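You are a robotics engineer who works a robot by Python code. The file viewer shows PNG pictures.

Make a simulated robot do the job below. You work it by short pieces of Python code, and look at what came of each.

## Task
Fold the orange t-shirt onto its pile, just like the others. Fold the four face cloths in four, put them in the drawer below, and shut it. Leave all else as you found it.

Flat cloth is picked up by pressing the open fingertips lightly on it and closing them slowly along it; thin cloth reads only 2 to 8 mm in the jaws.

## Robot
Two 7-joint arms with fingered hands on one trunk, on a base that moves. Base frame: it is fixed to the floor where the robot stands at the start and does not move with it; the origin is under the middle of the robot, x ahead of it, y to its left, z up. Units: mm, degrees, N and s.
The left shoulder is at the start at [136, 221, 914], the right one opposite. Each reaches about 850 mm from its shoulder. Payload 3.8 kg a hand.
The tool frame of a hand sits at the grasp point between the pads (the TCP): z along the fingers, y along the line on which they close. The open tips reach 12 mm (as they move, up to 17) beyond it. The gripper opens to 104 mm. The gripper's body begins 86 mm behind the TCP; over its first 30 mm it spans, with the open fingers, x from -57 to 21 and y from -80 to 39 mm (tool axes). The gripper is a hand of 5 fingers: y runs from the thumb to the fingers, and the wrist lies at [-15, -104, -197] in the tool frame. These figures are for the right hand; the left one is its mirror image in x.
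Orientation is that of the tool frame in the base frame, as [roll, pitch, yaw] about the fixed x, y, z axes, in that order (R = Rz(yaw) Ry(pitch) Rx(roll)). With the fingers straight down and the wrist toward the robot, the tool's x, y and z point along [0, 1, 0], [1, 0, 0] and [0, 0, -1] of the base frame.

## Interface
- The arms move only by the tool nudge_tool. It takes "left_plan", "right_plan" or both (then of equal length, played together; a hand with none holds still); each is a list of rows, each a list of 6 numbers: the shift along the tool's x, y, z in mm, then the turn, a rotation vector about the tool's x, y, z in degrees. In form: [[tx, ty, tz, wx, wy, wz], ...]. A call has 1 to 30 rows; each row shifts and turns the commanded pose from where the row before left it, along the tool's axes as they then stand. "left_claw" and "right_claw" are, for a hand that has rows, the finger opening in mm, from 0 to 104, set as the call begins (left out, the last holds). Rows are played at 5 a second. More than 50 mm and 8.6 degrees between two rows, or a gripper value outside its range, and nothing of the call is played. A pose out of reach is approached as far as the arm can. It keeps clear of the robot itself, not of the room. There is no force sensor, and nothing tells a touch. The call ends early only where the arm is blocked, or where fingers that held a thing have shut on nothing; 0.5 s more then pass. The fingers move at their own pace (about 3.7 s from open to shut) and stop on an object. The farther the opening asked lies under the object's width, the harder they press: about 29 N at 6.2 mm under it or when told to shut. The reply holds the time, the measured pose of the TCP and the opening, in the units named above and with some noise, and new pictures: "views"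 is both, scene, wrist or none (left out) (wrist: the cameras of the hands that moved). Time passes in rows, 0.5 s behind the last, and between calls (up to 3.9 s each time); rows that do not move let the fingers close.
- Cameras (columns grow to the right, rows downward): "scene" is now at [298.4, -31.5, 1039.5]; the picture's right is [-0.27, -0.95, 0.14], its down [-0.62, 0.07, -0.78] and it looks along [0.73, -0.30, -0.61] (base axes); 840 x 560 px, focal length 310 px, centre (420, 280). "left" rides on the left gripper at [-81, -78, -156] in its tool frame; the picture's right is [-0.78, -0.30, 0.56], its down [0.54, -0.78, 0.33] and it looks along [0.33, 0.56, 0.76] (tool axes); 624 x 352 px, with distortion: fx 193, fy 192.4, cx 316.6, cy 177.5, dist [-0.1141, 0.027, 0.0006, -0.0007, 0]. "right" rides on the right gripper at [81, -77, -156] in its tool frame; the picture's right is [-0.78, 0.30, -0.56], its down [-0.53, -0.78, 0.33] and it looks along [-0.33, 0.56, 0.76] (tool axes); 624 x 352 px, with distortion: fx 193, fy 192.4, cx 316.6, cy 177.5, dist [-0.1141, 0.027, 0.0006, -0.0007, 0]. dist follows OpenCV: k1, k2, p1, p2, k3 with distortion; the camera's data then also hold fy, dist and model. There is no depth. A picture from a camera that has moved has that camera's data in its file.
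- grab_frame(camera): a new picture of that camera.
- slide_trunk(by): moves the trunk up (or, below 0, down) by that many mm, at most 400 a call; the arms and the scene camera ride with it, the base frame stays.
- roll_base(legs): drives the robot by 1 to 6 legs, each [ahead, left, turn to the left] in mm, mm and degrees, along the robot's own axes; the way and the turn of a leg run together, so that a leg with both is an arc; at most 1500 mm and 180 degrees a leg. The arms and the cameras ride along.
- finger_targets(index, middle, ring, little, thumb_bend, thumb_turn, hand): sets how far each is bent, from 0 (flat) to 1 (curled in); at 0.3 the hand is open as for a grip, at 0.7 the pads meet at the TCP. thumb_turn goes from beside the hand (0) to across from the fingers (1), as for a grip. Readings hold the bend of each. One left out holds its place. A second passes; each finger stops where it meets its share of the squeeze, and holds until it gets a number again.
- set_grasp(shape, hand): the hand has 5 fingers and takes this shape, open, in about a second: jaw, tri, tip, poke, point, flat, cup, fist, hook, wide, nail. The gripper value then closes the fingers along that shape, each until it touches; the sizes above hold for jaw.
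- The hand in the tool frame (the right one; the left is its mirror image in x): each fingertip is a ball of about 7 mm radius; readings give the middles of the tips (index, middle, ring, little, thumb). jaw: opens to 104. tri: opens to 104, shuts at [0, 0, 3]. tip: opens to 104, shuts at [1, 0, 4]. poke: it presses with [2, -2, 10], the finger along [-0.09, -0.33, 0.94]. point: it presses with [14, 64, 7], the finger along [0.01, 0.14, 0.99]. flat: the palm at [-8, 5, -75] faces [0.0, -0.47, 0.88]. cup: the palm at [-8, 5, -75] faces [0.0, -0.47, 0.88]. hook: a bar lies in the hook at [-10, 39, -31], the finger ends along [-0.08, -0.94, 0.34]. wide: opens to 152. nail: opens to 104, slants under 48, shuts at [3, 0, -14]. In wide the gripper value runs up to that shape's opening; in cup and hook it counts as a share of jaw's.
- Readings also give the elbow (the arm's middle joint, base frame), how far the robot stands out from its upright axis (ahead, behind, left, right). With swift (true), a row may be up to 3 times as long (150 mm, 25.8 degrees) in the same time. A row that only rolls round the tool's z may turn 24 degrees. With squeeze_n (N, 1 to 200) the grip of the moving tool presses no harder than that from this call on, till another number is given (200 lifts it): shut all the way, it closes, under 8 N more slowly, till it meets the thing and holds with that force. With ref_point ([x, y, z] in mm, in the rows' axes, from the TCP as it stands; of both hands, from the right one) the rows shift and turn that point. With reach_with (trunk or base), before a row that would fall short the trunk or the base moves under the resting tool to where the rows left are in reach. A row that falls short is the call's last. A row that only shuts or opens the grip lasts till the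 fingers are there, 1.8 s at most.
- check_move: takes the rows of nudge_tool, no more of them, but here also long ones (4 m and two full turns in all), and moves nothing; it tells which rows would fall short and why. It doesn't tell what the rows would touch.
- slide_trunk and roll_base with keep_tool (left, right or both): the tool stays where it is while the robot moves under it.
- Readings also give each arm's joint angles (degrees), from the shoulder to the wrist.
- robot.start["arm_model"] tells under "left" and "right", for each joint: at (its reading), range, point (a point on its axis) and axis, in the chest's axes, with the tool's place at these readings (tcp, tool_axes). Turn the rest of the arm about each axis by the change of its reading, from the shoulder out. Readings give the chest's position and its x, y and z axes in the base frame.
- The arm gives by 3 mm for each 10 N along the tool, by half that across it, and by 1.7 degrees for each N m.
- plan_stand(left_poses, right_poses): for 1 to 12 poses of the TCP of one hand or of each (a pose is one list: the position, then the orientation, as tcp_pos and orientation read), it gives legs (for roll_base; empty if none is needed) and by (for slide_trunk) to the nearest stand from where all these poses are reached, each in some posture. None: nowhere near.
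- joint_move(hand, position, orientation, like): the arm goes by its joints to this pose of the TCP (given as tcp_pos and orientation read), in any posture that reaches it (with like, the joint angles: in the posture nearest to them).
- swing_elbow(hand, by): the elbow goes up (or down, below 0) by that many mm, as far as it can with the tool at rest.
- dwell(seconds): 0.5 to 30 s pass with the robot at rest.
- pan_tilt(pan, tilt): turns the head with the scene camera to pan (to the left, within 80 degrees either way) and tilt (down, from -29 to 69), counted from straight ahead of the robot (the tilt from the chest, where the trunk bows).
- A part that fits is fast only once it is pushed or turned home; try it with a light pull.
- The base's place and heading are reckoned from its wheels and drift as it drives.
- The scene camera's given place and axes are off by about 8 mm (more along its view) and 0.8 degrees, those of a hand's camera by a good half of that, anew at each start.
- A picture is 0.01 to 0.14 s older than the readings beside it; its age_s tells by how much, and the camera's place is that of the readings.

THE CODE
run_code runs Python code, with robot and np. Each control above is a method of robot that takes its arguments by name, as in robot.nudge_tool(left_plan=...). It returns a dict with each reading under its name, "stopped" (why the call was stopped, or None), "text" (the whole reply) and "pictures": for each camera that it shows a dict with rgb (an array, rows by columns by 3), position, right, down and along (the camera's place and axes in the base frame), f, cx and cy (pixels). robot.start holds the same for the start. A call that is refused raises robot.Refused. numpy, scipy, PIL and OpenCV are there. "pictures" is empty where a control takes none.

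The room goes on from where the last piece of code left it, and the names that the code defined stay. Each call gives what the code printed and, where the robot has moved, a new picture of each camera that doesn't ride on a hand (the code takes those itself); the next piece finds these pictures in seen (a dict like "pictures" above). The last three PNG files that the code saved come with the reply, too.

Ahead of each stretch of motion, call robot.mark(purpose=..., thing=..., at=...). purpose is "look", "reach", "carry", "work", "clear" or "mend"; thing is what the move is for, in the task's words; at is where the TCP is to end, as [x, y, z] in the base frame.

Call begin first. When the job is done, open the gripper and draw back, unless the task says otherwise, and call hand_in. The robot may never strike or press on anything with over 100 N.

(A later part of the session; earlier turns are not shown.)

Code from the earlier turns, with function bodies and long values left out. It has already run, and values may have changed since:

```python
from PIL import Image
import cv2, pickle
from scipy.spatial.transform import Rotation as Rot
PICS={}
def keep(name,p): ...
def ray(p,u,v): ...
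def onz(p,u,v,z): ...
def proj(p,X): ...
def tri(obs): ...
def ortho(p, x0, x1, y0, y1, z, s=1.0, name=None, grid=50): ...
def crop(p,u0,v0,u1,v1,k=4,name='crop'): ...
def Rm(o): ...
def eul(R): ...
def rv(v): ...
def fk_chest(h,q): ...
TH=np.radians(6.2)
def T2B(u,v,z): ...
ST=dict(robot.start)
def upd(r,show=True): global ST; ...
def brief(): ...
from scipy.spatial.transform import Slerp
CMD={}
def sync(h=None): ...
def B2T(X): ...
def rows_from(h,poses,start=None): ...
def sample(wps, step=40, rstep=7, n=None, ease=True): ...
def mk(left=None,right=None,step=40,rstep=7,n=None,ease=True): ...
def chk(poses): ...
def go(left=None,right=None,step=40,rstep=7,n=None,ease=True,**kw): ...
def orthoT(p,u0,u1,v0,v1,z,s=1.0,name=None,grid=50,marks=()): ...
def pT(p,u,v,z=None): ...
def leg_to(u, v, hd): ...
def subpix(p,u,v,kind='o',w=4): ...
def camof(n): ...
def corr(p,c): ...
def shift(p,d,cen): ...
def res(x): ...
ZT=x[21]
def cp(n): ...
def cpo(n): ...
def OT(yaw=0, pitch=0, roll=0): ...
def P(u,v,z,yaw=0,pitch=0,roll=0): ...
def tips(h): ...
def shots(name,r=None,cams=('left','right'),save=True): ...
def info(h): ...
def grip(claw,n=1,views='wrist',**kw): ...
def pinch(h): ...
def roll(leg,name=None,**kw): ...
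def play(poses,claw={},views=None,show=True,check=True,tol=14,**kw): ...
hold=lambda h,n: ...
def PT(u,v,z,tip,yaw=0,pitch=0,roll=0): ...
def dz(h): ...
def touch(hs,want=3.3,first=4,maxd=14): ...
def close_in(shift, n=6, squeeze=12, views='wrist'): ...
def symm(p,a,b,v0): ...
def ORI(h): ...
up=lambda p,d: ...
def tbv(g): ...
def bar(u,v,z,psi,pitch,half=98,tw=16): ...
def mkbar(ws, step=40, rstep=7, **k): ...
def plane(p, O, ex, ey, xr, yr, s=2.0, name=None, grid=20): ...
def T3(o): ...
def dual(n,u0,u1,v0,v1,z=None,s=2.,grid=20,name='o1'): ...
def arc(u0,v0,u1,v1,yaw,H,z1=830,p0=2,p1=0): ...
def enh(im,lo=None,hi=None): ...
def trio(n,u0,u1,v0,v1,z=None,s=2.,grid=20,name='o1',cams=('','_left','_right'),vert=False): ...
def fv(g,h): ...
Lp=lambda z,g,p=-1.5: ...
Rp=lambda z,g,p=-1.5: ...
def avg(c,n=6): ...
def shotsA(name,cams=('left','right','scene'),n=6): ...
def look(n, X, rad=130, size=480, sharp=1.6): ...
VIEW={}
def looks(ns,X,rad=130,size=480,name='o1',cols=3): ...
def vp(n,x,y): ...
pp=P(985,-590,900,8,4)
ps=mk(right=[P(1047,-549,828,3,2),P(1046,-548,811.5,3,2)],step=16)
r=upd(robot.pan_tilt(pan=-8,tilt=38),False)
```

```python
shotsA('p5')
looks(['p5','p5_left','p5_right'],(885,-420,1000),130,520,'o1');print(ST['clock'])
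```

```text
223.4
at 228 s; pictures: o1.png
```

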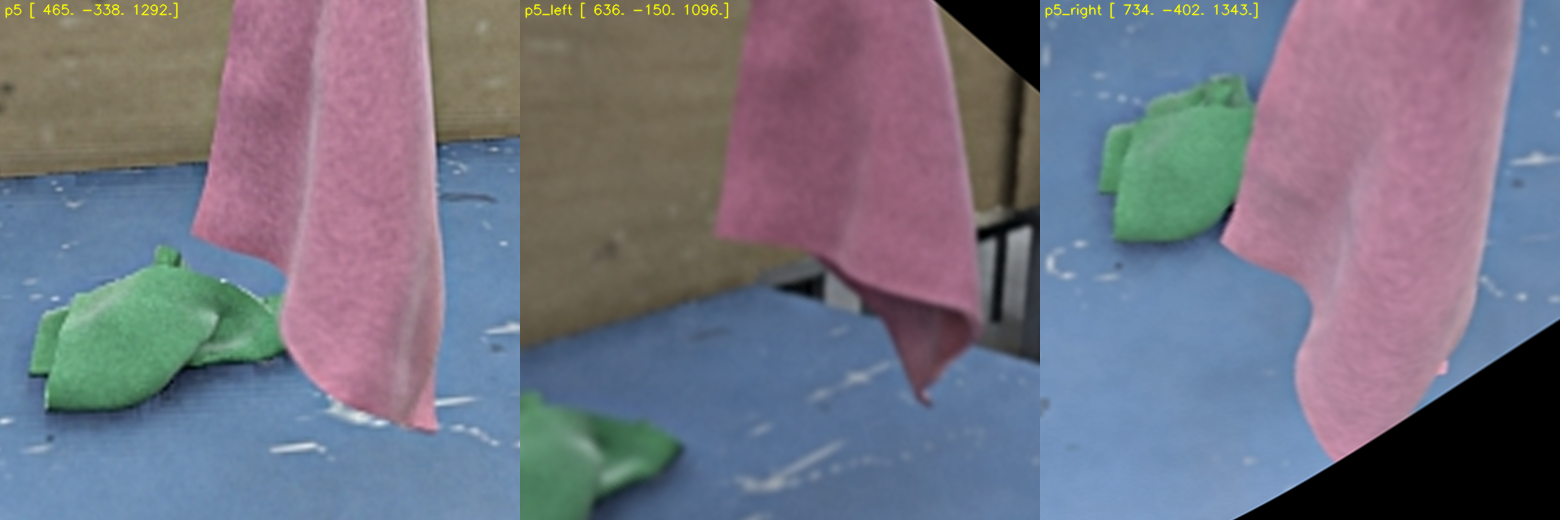

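```python
C=T3([vp('p5',192,234),vp('p5_left',196,237),vp('p5_right',181,242)]);print('corner',C)
print('bottom',T3([vp('p5',434,432),vp('p5_left',408,406)]))
def curve3(nA,ptsA,nB,polyB):
    # match points on an edge in view A with a polyline of the same edge in view B
    polyB=np.array(polyB,float);d=np.r_[0,np.cumsum(np.linalg.norm(np.diff(polyB,axis=0),axis=1))]
    Q=np.stack([np.interp(np.linspace(0,d[-1],120),d,polyB[:,i]) for i in(0,1)],1)
    for a in ptsA:
        c=[T3([vp(nA,*a),vp(nB,*q)]) for q in Q];i=int(np.argmin([x[1][0] for x in c]));print(a,c[i],Q[i].round(0))
curve3('p5',[(215,243),(245,254),(280,268)],'p5_left',[(196,237),(240,240),(285,248),(330,275),(400,302)])
curve3('p5',[(215,243),(245,254),(280,268)],'p5_right',[(181,242),(210,262),(250,278),(270,297)])
curve3('p5',[(203,190),(214,120),(228,40)],'p5_left',[(196,237),(206,150),(216,80),(224,0)])
```

```text
corner (array([ 891.7, -384.7, 1016. ]), [2.8, 1.0, 2.0])
bottom (array([ 848.4, -508.6,  900.8]), [0.3, 0.3])
(215, 243) (array([ 881.6, -397.3, 1014.9]), [0.0, 0.0]) [232. 239.]
(245, 254) (array([ 874.3, -410.8, 1011.4]), [0.1, 0.1]) [263. 244.]
(280, 268) (array([ 868.6, -427. , 1005. ]), [0.1, 0.1]) [294. 253.]
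(215, 243) (array([ 878.4, -397. , 1017. ]), [0.1, 0.1]) [214. 263.]
(245, 254) (array([ 872.3, -410.5, 1012.9]), [0.1, 0.1]) [243. 275.]
(280, 268) (array([ 859.7, -423.4, 1011.7]), [1.5, 1.5]) [270. 297.]
(203, 190) (array([ 900.5, -394.9, 1034. ]), [0.0, 0.0]) [201. 195.]
(214, 120) (array([ 898.4, -401. , 1072.4]), [0.1, 0.1]) [211. 114.]
(228, 40) (array([ 898.7, -408.3, 1111.4]), [0.1, 0.1]) [221.  28.]
at 228 s; pictures: none, as the robot has not moved
```

```python
robot.mark(purpose='reach',thing='pink face cloth',at=list(T2B(880,-402,1034)))
G=P(880,-402,1034,-35,0,-78)
back=lambda g,d:(g[0]-g[1][:,2]*d,g[1])
r=go(left=[P(870,-270,1030,-38,12,-45),back(G,55)],views='wrist',claw={'left':36})
shotsA('p6',n=3)
looks(['p6','p6_left','p6_right'],(890,-390,1030),110,520,'o1')
for n in['p6','p6_left','p6_right']:
    pass
```

```text
left T [ 911.  -358.9 1043.8] err [ 0.2 -0.9 -1.6] rot 0.4 gap 35.7 q [ 67.  19. -42.  58. 120. -68.   8.] elb [ 626.  -37. 1033.] t 231.7
at 232 s; pictures: scene, o1.png
```

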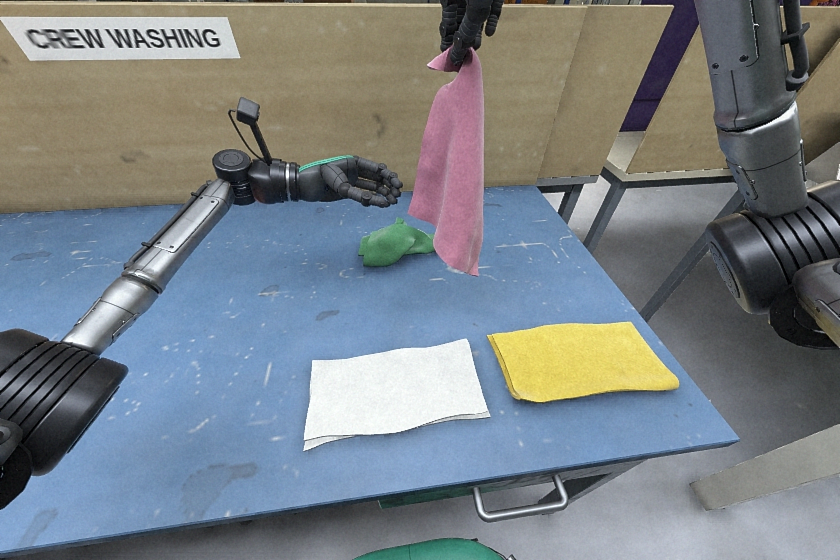

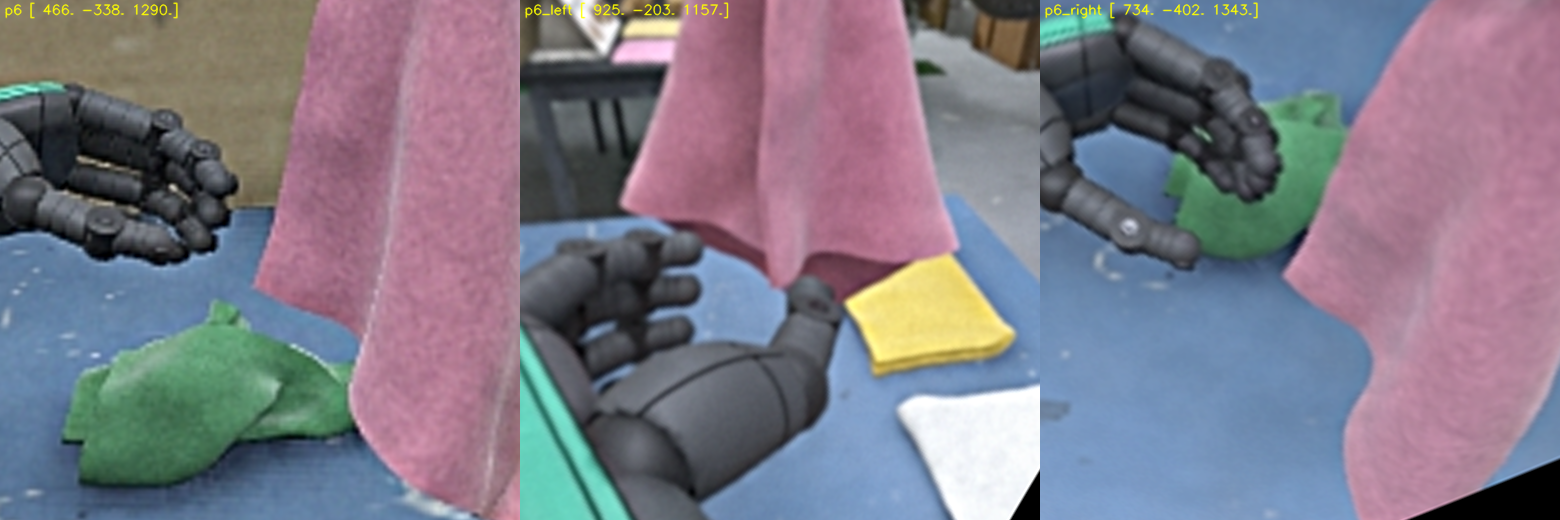

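```python
shotsA('p7')
looks(['p7','p7_left','p7_right'],(890,-440,1060),210,520,'o1')
look('p7_left',(890,-390,1030),110,520)
o,d=ray(*vp('p7_left',102,208))
for t in range(200,380,20):
    X=o+d*t;print(t,B2T(X).round(0),'from pinch',np.linalg.norm(X-np.array(ST['right_tcp_pos'])).round(0),'scene',proj(cp('p7'),X).round(0),'right',proj(cp('p7_right'),X).round(0),'p5left',proj(cp('p5_left'),X).round(0))
a=crop(PICS['p7_left'],200,0,520,260,3,'crop')
```

```text
200 [ 949. -380. 1066.] from pinch 190.0 scene [397. 167.] right [231. 220.] p5left [322.  90.]
220 [ 951. -397. 1057.] from pinch 194.0 scene [408. 171.] right [237. 228.] p5left [330.  89.]
240 [ 953. -415. 1048.] from pinch 201.0 scene [418. 175.] right [244. 236.] p5left [337.  88.]
260 [ 956. -432. 1039.] from pinch 209.0 scene [428. 179.] right [250. 244.] p5left [344.  88.]
280 [ 958. -450. 1030.] from pinch 218.0 scene [438. 183.] right [256. 251.] p5left [350.  87.]
300 [ 960. -468. 1020.] from pinch 229.0 scene [447. 186.] right [262. 258.] p5left [357.  86.]
320 [ 963. -485. 1011.] from pinch 241.0 scene [456. 189.] right [267. 264.] p5left [362.  86.]
340 [ 965. -503. 1002.] from pinch 254.0 scene [464. 193.] right [272. 271.] p5left [368.  85.]
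360 [ 967. -521.  993.] from pinch 268.0 scene [473. 196.] right [277. 276.] p5left [373.  85.]
at 232 s; pictures: o1.png, crop.png
```

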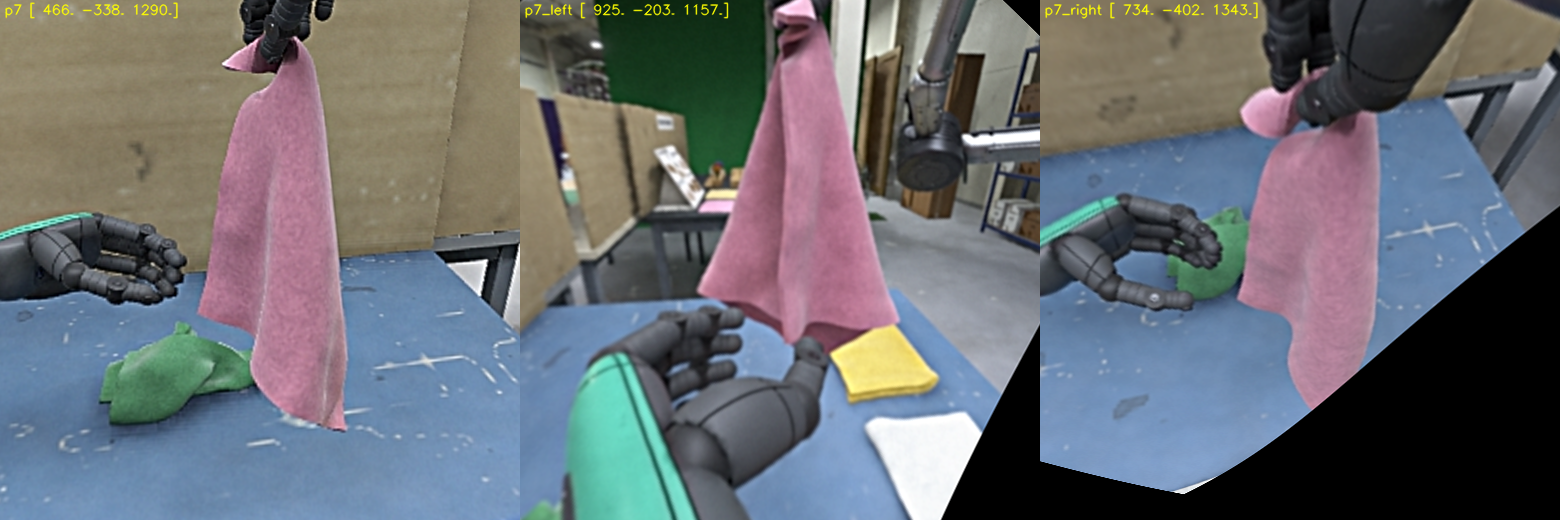

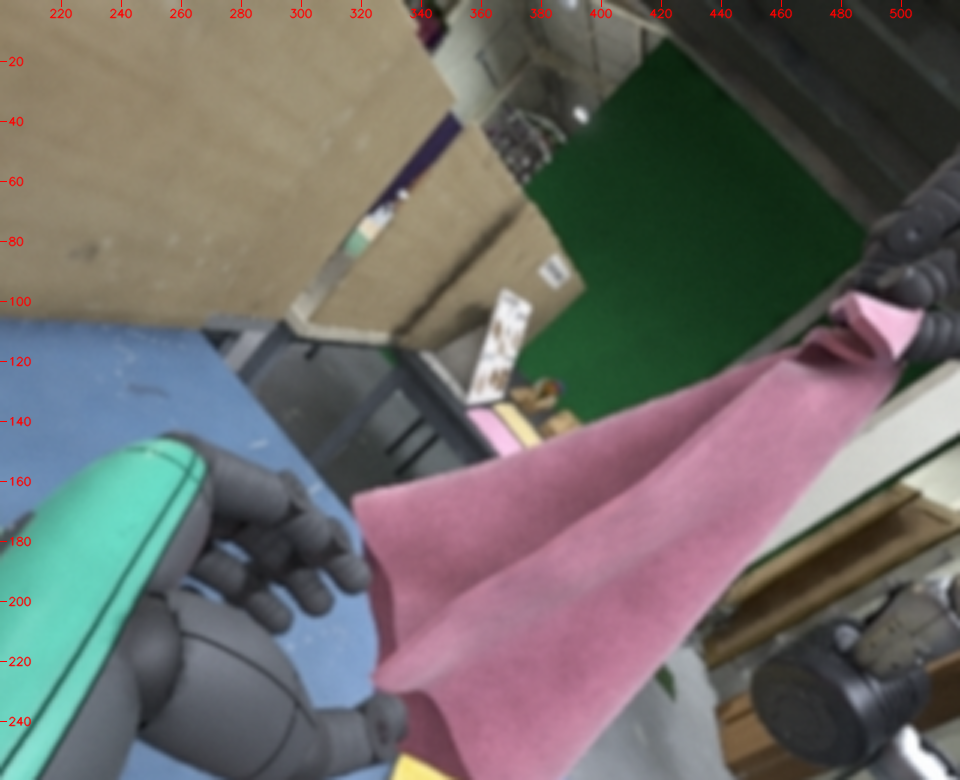

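```python
for n in['p5','p5_left','p5_right']: look(n,(885,-420,1000),130,520)
def curve3(nA,ptsA,nB,polyB,pr=True):
    polyB=np.array(polyB,float);d=np.r_[0,np.cumsum(np.linalg.norm(np.diff(polyB,axis=0),axis=1))]
    Q=np.stack([np.interp(np.linspace(0,d[-1],150),d,polyB[:,i]) for i in(0,1)],1);out=[]
    for a in ptsA:
        c=[T3([vp(nA,*a),vp(nB,*q)]) for q in Q];i=int(np.argmin([x[1][0] for x in c]));out.append(c[i][0])
        if pr: print(a,c[i],Q[i].round(0))
    return np.array(out)
E=curve3('p5',[(192,234),(245,254),(280,268),(286,290),(283,320),(300,365),(330,388),(360,405),(400,420),(434,432)],'p5_left',[(196,237),(240,240),(285,248),(330,275),(400,302),(450,318),(458,340),(420,375),(405,398),(408,406)])
print(np.cumsum(np.linalg.norm(np.diff(E,axis=0),axis=1)).round(0))
a=look('p7_left',(892,-400,1035),75,760,2.4);b=look('p7_left',(885,-440,1190),75,760,2.4)
im=np.hstack([a,b]).astype(float);Image.fromarray(np.clip((im-70)*1.9,0,255).astype(np.uint8)).save('o1.png')
```

```text
(192, 234) (array([ 888.9, -387.2, 1016.6]), [0.1, 0.1]) [206. 238.]
(245, 254) (array([ 874.7, -410.8, 1011.6]), [0.2, 0.2]) [262. 244.]
(280, 268) (array([ 869.1, -427.1, 1004.8]), [0.0, 0.0]) [293. 253.]
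(286, 290) (array([ 855.6, -427.3, 1000.8]), [0.2, 0.2]) [315. 266.]
(283, 320) (array([ 834.9, -421.3,  999.5]), [0.1, 0.1]) [343. 280.]
(300, 365) (array([ 807.4, -423.3,  994.9]), [0.1, 0.1]) [395. 300.]
(330, 388) (array([ 796.5, -434.3,  989.4]), [0.2, 0.2]) [429. 311.]
(360, 405) (array([ 791.7, -447. ,  981.6]), [0.2, 0.2]) [452. 324.]
(400, 420) (array([ 827.4, -480.5,  933.3]), [0.1, 0.1]) [417. 379.]
(434, 432) (array([ 848.4, -508.6,  900.8]), [0.3, 0.3]) [408. 406.]
[ 28.  47.  61.  82. 110. 127. 142. 211. 259.]
at 232 s; pictures: o1.png
```

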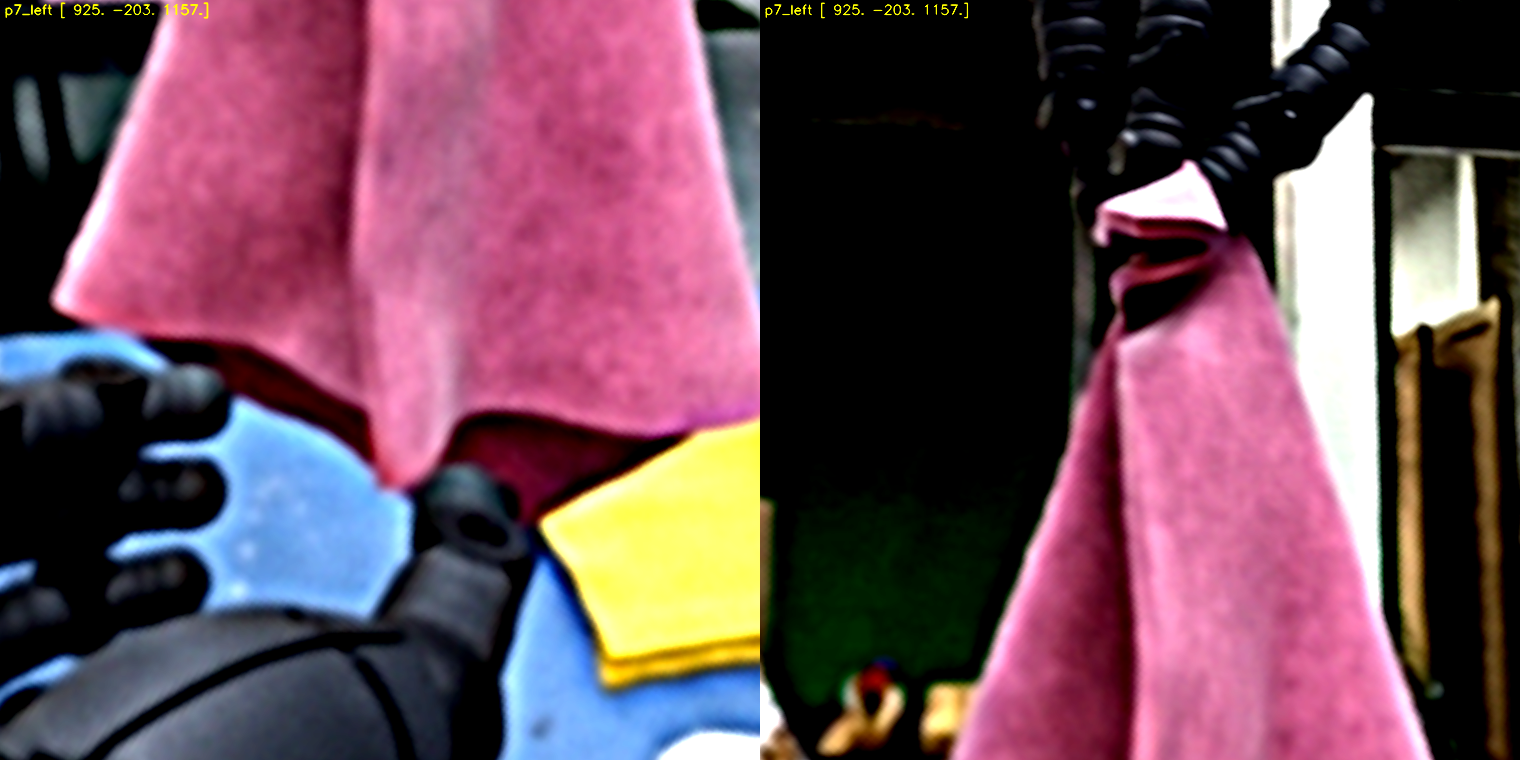

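```python
robot.mark(purpose='work',thing='pink face cloth',at=list(T2B(870,-450,1235)))
ps=mk(right=[P(870,-455,1235,35,25,65)],left=[P(900,-300,1035,-20,5,-70)],step=30,rstep=7)
r=play(ps)
print(pinch('right'))
```

```text
left T [ 900.7 -299.6 1033.5] err [ 0.7  0.4 -1.5] rot 0.2 gap 35.7 q [ 54.  37. -39.  85. 112. -50.  16.] elb [ 568.   47. 1009.] t 234.7
right T [ 870.4 -454.  1233.2] err [ 0.2  1.1 -1.8] rot 0.3 gap 0.0 q [ 68.  19.  -3.  74. 102. -89.   9.] elb [ 619. -652. 1047.] t 234.7
[17.5 20.2]
at 235 s; pictures: scene
```

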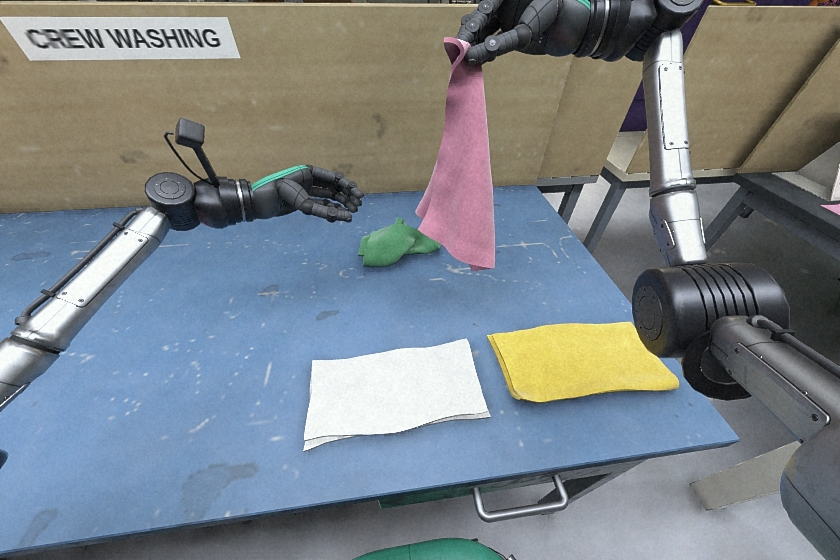

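```python
shotsA('p8')
looks(['p8','p8_left','p8_right'],(875,-445,1050),215,520,'o1')
looks(['p8','p8_left','p8_right'],(875,-435,985),120,520,'o2')
```

```text
at 236 s; pictures: o1.png, o2.png
```

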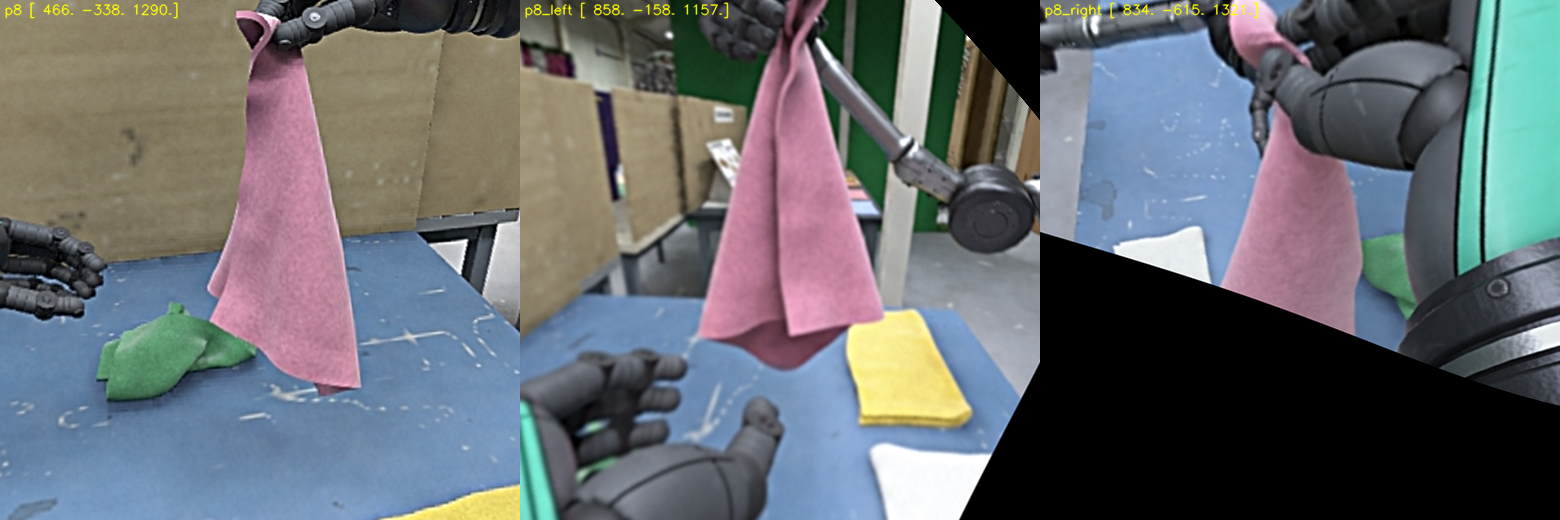

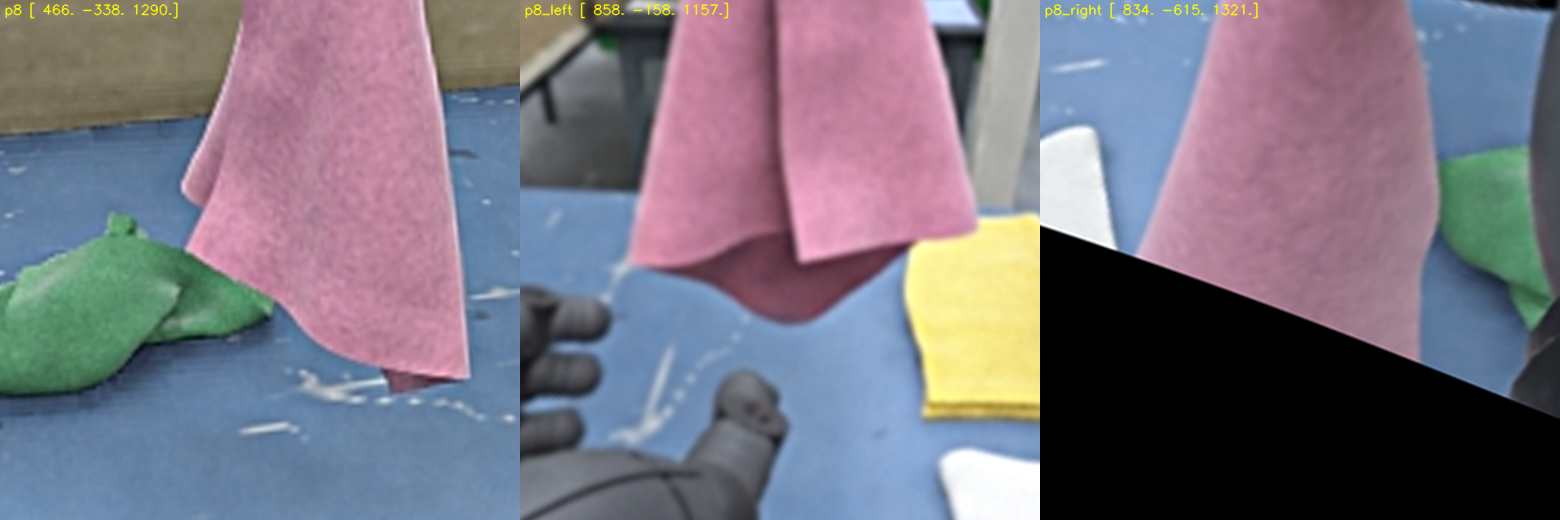

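```python
shotsA('p9')
looks(['p9','p9_left'],(865,-415,1005),80,700,'o1',cols=2)
look('p8',(875,-435,985),120,520);look('p8_left',(875,-435,985),120,520)
print('corner',T3([vp('p8',187,250),vp('p8_left',282,261)]))
curve3('p8',[(215,267),(250,287),(280,305),(310,337),(360,363)],'p8_left',[(282,261),(330,253),(390,241),(440,235),(457,229)])
curve3('p8',[(205,210),(220,170),(232,110)],'p8_left',[(282,261),(270,200),(263,150),(260,80),(259,0)])
curve3('p8',[(183,188),(200,205)],'p8_left',[(112,262),(150,266),(190,254),(230,234),(268,232)])
```

```text
corner (array([ 863.3, -400.1, 1005.3]), [1.0, 1.0])
(215, 267) (array([ 847.5, -409. , 1004.8]), [0.0, 0.0]) [322. 254.]
(250, 287) (array([ 836.3, -421.8, 1000.1]), [0.0, 0.0]) [348. 249.]
(280, 305) (array([ 825.5, -432.2,  996.8]), [0.0, 0.0]) [370. 245.]
(310, 337) (array([ 801.7, -438.7,  997.4]), [0.0, 0.0]) [422. 237.]
(360, 363) (array([ 791.9, -457.3,  988.2]), [0.1, 0.1]) [435. 236.]
(205, 210) (array([ 868. , -409. , 1020.7]), [0.1, 0.1]) [274. 219.]
(220, 170) (array([ 871.3, -416.7, 1037.8]), [0.2, 0.2]) [266. 173.]
(232, 110) (array([ 874.1, -423. , 1064.5]), [0.2, 0.2]) [261. 102.]
(183, 188) (array([ 924.6, -408.5,  997.2]), [0.0, 0.0]) [139. 265.]
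(200, 205) (array([ 883.9, -409.7, 1013.1]), [0.0, 0.0]) [234. 234.]
at 237 s; pictures: o1.png
```

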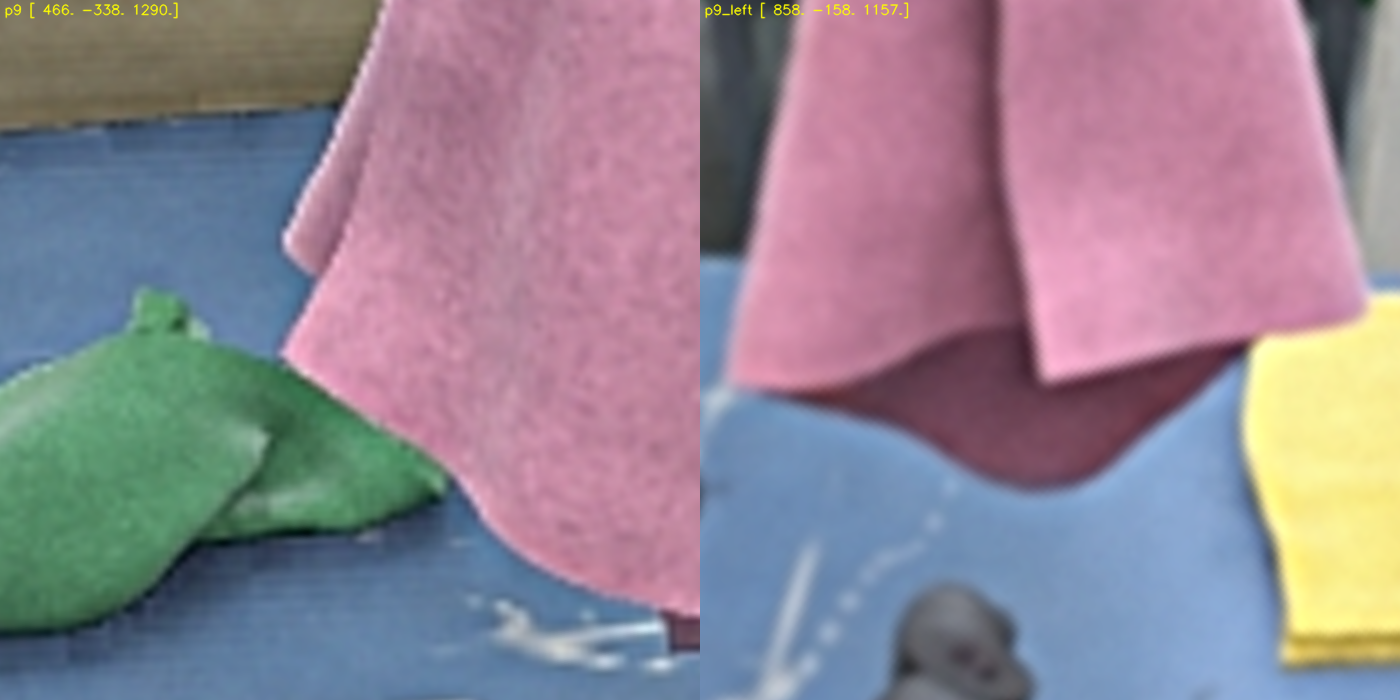

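```python
def unit(a): a=np.array(a,float);return a/np.linalg.norm(a)
def PA(X,y,z):
    z=unit(z);y=np.array(y,float);y=unit(y-z*(y@z));Rt=np.stack([np.cross(y,z),y,z],1)
    return (T2B(*X),rv([0,0,np.degrees(TH)])@Rt)
F=np.array([863.3,-400,1005.3]);eb=unit([-.77,-.63,-.1]);es=unit([.2,-.42,.88]);nn=unit(np.cross(eb,es));bis=unit(eb+es)
zz=unit(bis+.25*eb)
G=PA(F+19*bis+4*nn,-nn,zz);G=(G[0]-2.5*G[1][:,0],G[1])
robot.mark(purpose='reach',thing='pink face cloth',at=list(G[0]))
ps=mk(left=[back(G,70),back(G,38)],step=30)
r=play(ps,claw={'left':24});print(tips('left').round(0))
shotsA('p10',n=3)
def looksT(ns,X,rad,size,h,name='o1',extra=()):
    ims=[]
    for n in ns:
        im=look(n,X,rad,size);uv,p=VIEW[n]
        for Q,col in [(q,(0,255,255)) for q in tips(h)]+[(q,(255,255,0)) for q in extra]:
            e=np.linalg.norm(uv-proj(p,T2B(*Q)),axis=-1);i=np.unravel_index(np.nanargmin(e),e.shape)
            if e[i]<2: cv2.drawMarker(im,(int(i[1]),int(i[0])),col,cv2.MARKER_CROSS,9,1)
        ims.append(im)
    Image.fromarray(np.hstack(ims)).save(name+'.png')
looksT(['p10','p10_left'],(865,-400,1005),80,700,'left',extra=[F])
```

```text
left T [ 873.9 -383.3 1001.7] err [ 0.2 -0.5 -1.1] rot 0.6 gap 23.5 q [ 54.  17. -43.  59. 135. -67.  36.] elb [593. -47. 978.] t 240.4
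[[ 887. -398. 1000.]
 [ 877. -399.  986.]
 [ 867. -396.  972.]
 [ 866. -391.  953.]
 [ 860. -373. 1012.]]
at 240 s; pictures: scene, o1.png
```

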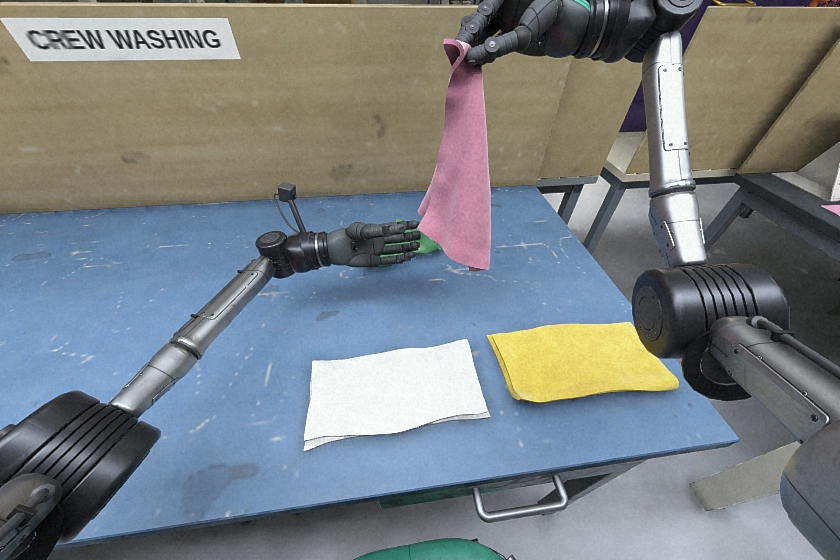

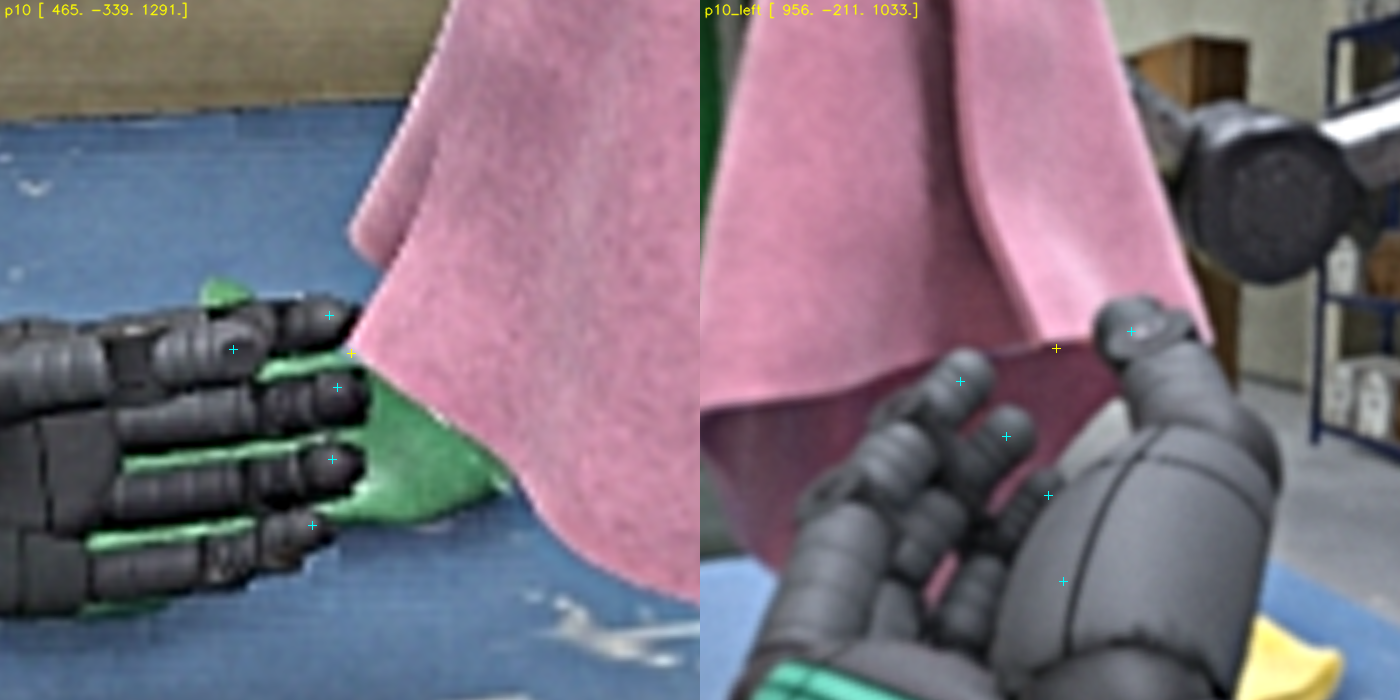

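```python
r=go(left=[G],step=14)
shotsA('p11',n=3)
looksT(['p11','p11_left'],(860,-410,1015),70,700,'left',extra=[F])
```

```text
left T [ 855.5 -411.5 1017.9] err [ 0.6 -0.2 -1.6] rot 0.6 gap 23.5 q [ 52.  18. -44.  67. 133. -61.  40.] elb [587. -46. 971.] t 241.9
at 242 s; pictures: scene, o1.png
```

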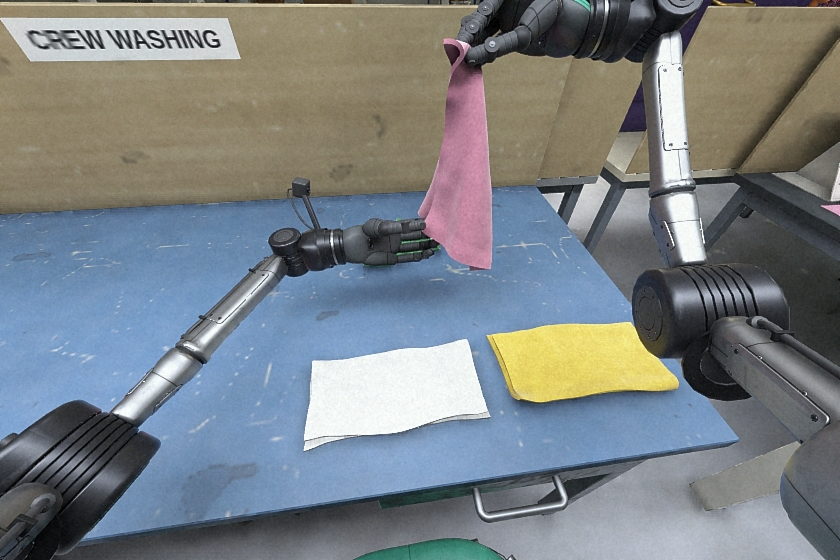

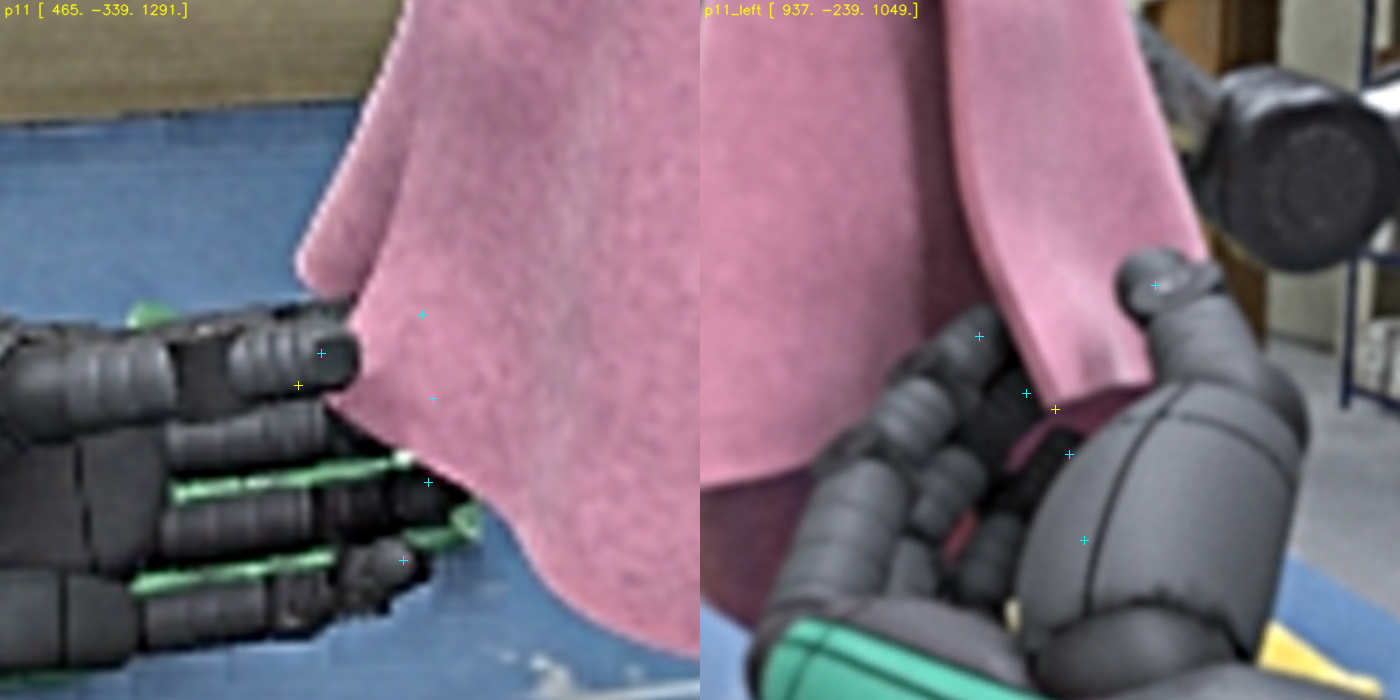

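```python
robot.mark(purpose='work',thing='pink face cloth',at=list(T2B(880,-215,1130)))
g2=back(G,-5)
r=play({'left':[g2]*2},claw={'left':0},squeeze_n=14,show=False)
r=grip({'left':0},squeeze_n=14);print(pinch('left'),pinch('right'))
shotsA('p12',n=2);looksT(['p12','p12_left'],(860,-410,1015),70,700,'left')
```

```text
[14.9 18.1] [17.5 20.2]
at 244 s; pictures: scene, o1.png
```

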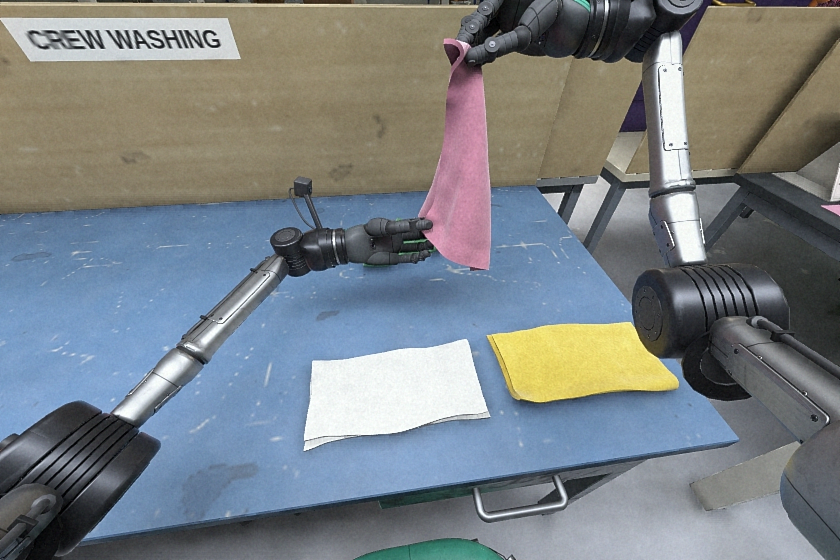

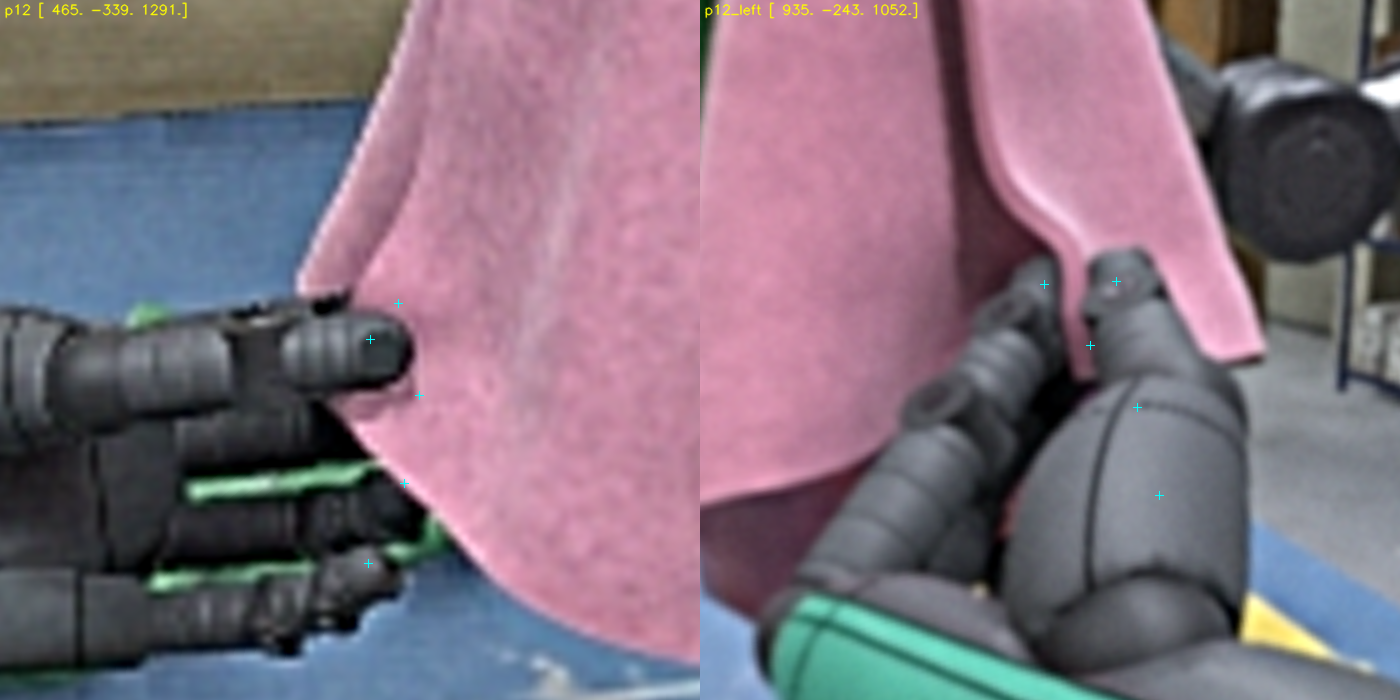

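```python
def spread(RL,RR,mid1,d1,n=5):
    pl,pr=B2T(CMD['left'][0]),B2T(CMD['right'][0]);m0=(pl+pr)/2;e0=pl-pr;d0_=np.linalg.norm(e0);e0/=d0_;e1=np.array([0,1.,0])
    om=np.arccos(e0@e1);Lw=[];Rw=[]
    sl=Slerp([0,1],Rot.from_matrix([CMD['left'][1],RL]));sr=Slerp([0,1],Rot.from_matrix([CMD['right'][1],RR]))
    for t in np.linspace(0,1,n+1)[1:]:
        e=(np.sin((1-t)*om)*e0+np.sin(t*om)*e1)/np.sin(om);m=m0+(np.array(mid1)-m0)*t+[0,0,25*np.sin(np.pi*t)];d=d0_+(d1-d0_)*t
        Lw.append((T2B(*(m+e*d/2)),sl(t).as_matrix()));Rw.append((T2B(*(m-e*d/2)),sr(t).as_matrix()))
    return mk(left=Lw,right=Rw,step=36)
ps=spread(OT(0,18,-50),OT(0,18,62),(880,-270,1125),238)
r=play(ps,views='wrist');print(pinch('left'),pinch('right'))
shotsA('p13',n=2)
looks(['p13','p13_left','p13_right'],(880,-270,1020),200,520,'o1')
```

```text
left T [ 879.4 -152.6 1123.8] err [-0.5 -1.6 -1.2] rot 0.5 gap 0.0 q [ 55.  73. -35. 113.  93. -35.  41.] elb [ 467.  160. 1107.] t 249.0
right T [ 879.7 -386.2 1123.3] err [-0.6  2.8 -1.7] rot 0.2 gap 0.0 q [ 39.  22. -11. 114.  60. -59.  44.] elb [ 534. -663.  943.] t 249.0
[15.2 15.6] [16.  18.7]
at 249 s; pictures: scene, o1.png
```

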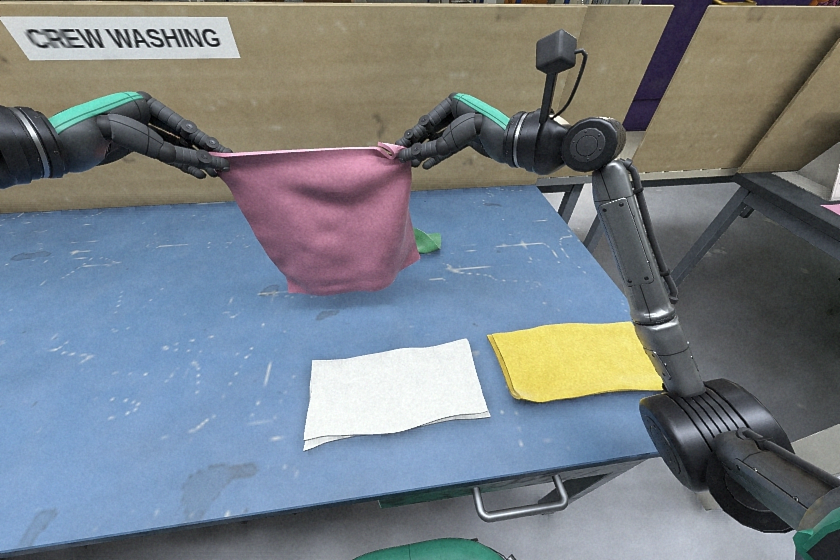

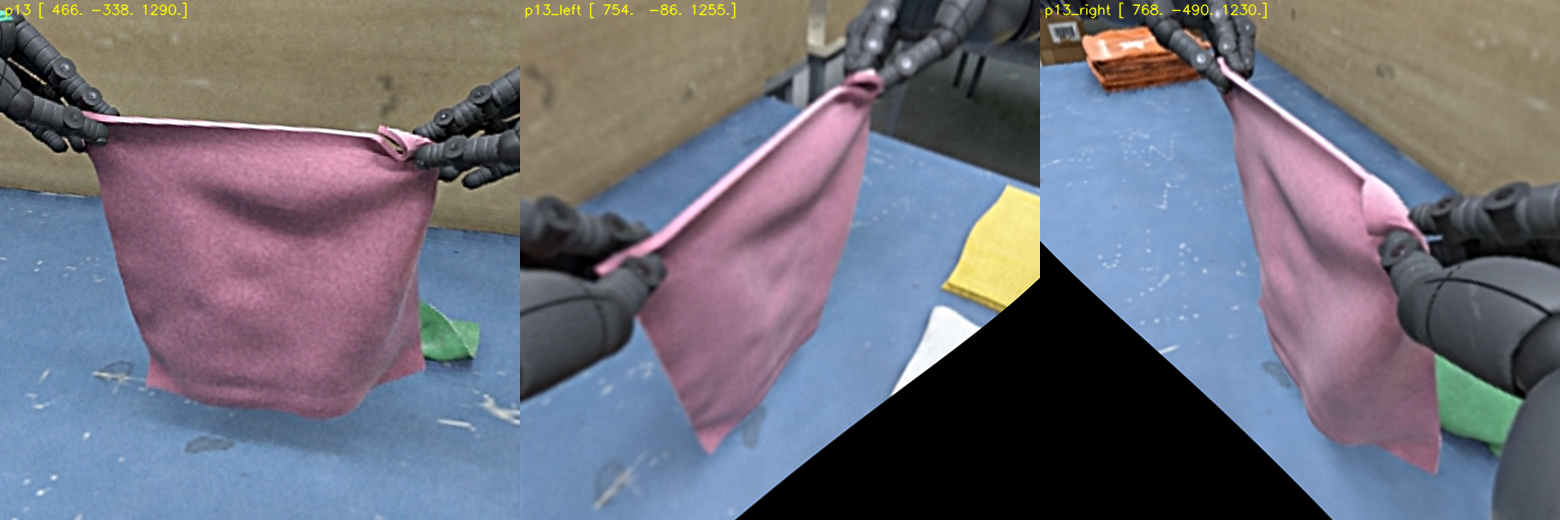

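```python
def bar2(u,v,z,psi,pitch,half=114,rl=-50,rr=62):
    a=np.radians(psi);lx=np.array([-np.sin(a),np.cos(a)])
    return {h:(T2B(u+s_*half*lx[0],v+s_*half*lx[1],z),OT(psi,pitch,ro)) for h,s_,ro in(('left',1,rl),('right',-1,rr))}
def mkbar2(ws,step=30,**k):
    B=[bar2(*w,**k) for w in ws];return mk(left=[b['left'] for b in B],right=[b['right'] for b in B],step=step)
robot.mark(purpose='work',thing='pink face cloth',at=list(T2B(812,-340,942)))
ps=mkbar2([(935,-315,1115,-1,20),(968,-340,1092,-1.6,20),(955,-340,1064,-1.6,20),(880,-340,1000,-1.6,14),(812,-340,942,-1.6,5)],step=26)
r=play(ps,views='wrist');print(pinch('left'),pinch('right'))
shotsA('p14',n=2)
looks(['p14','p14_left','p14_right'],(870,-340,840),200,520,'o1')
trio('p14',740,1040,-520,-160,ZT,1.45,name='o2')
```

```text
left T [ 815.5 -226.6  941.3] err [ 0.4 -0.5 -0.7] rot 0.5 gap 0.0 q [ 37.  69. -44. 122.  66. -27.  60.] elb [ 456.  152. 1061.] t 252.8
right T [ 808.6 -453.2  940.2] err [-0.3  0.7 -1.8] rot 0.3 gap 0.0 q [  6.  29.  -0. 120.  70. -52.  31.] elb [ 387. -695.  902.] t 252.8
[13.5 15.6] [17.  19.4]
at 253 s; pictures: scene, o1.png, o2.png
```

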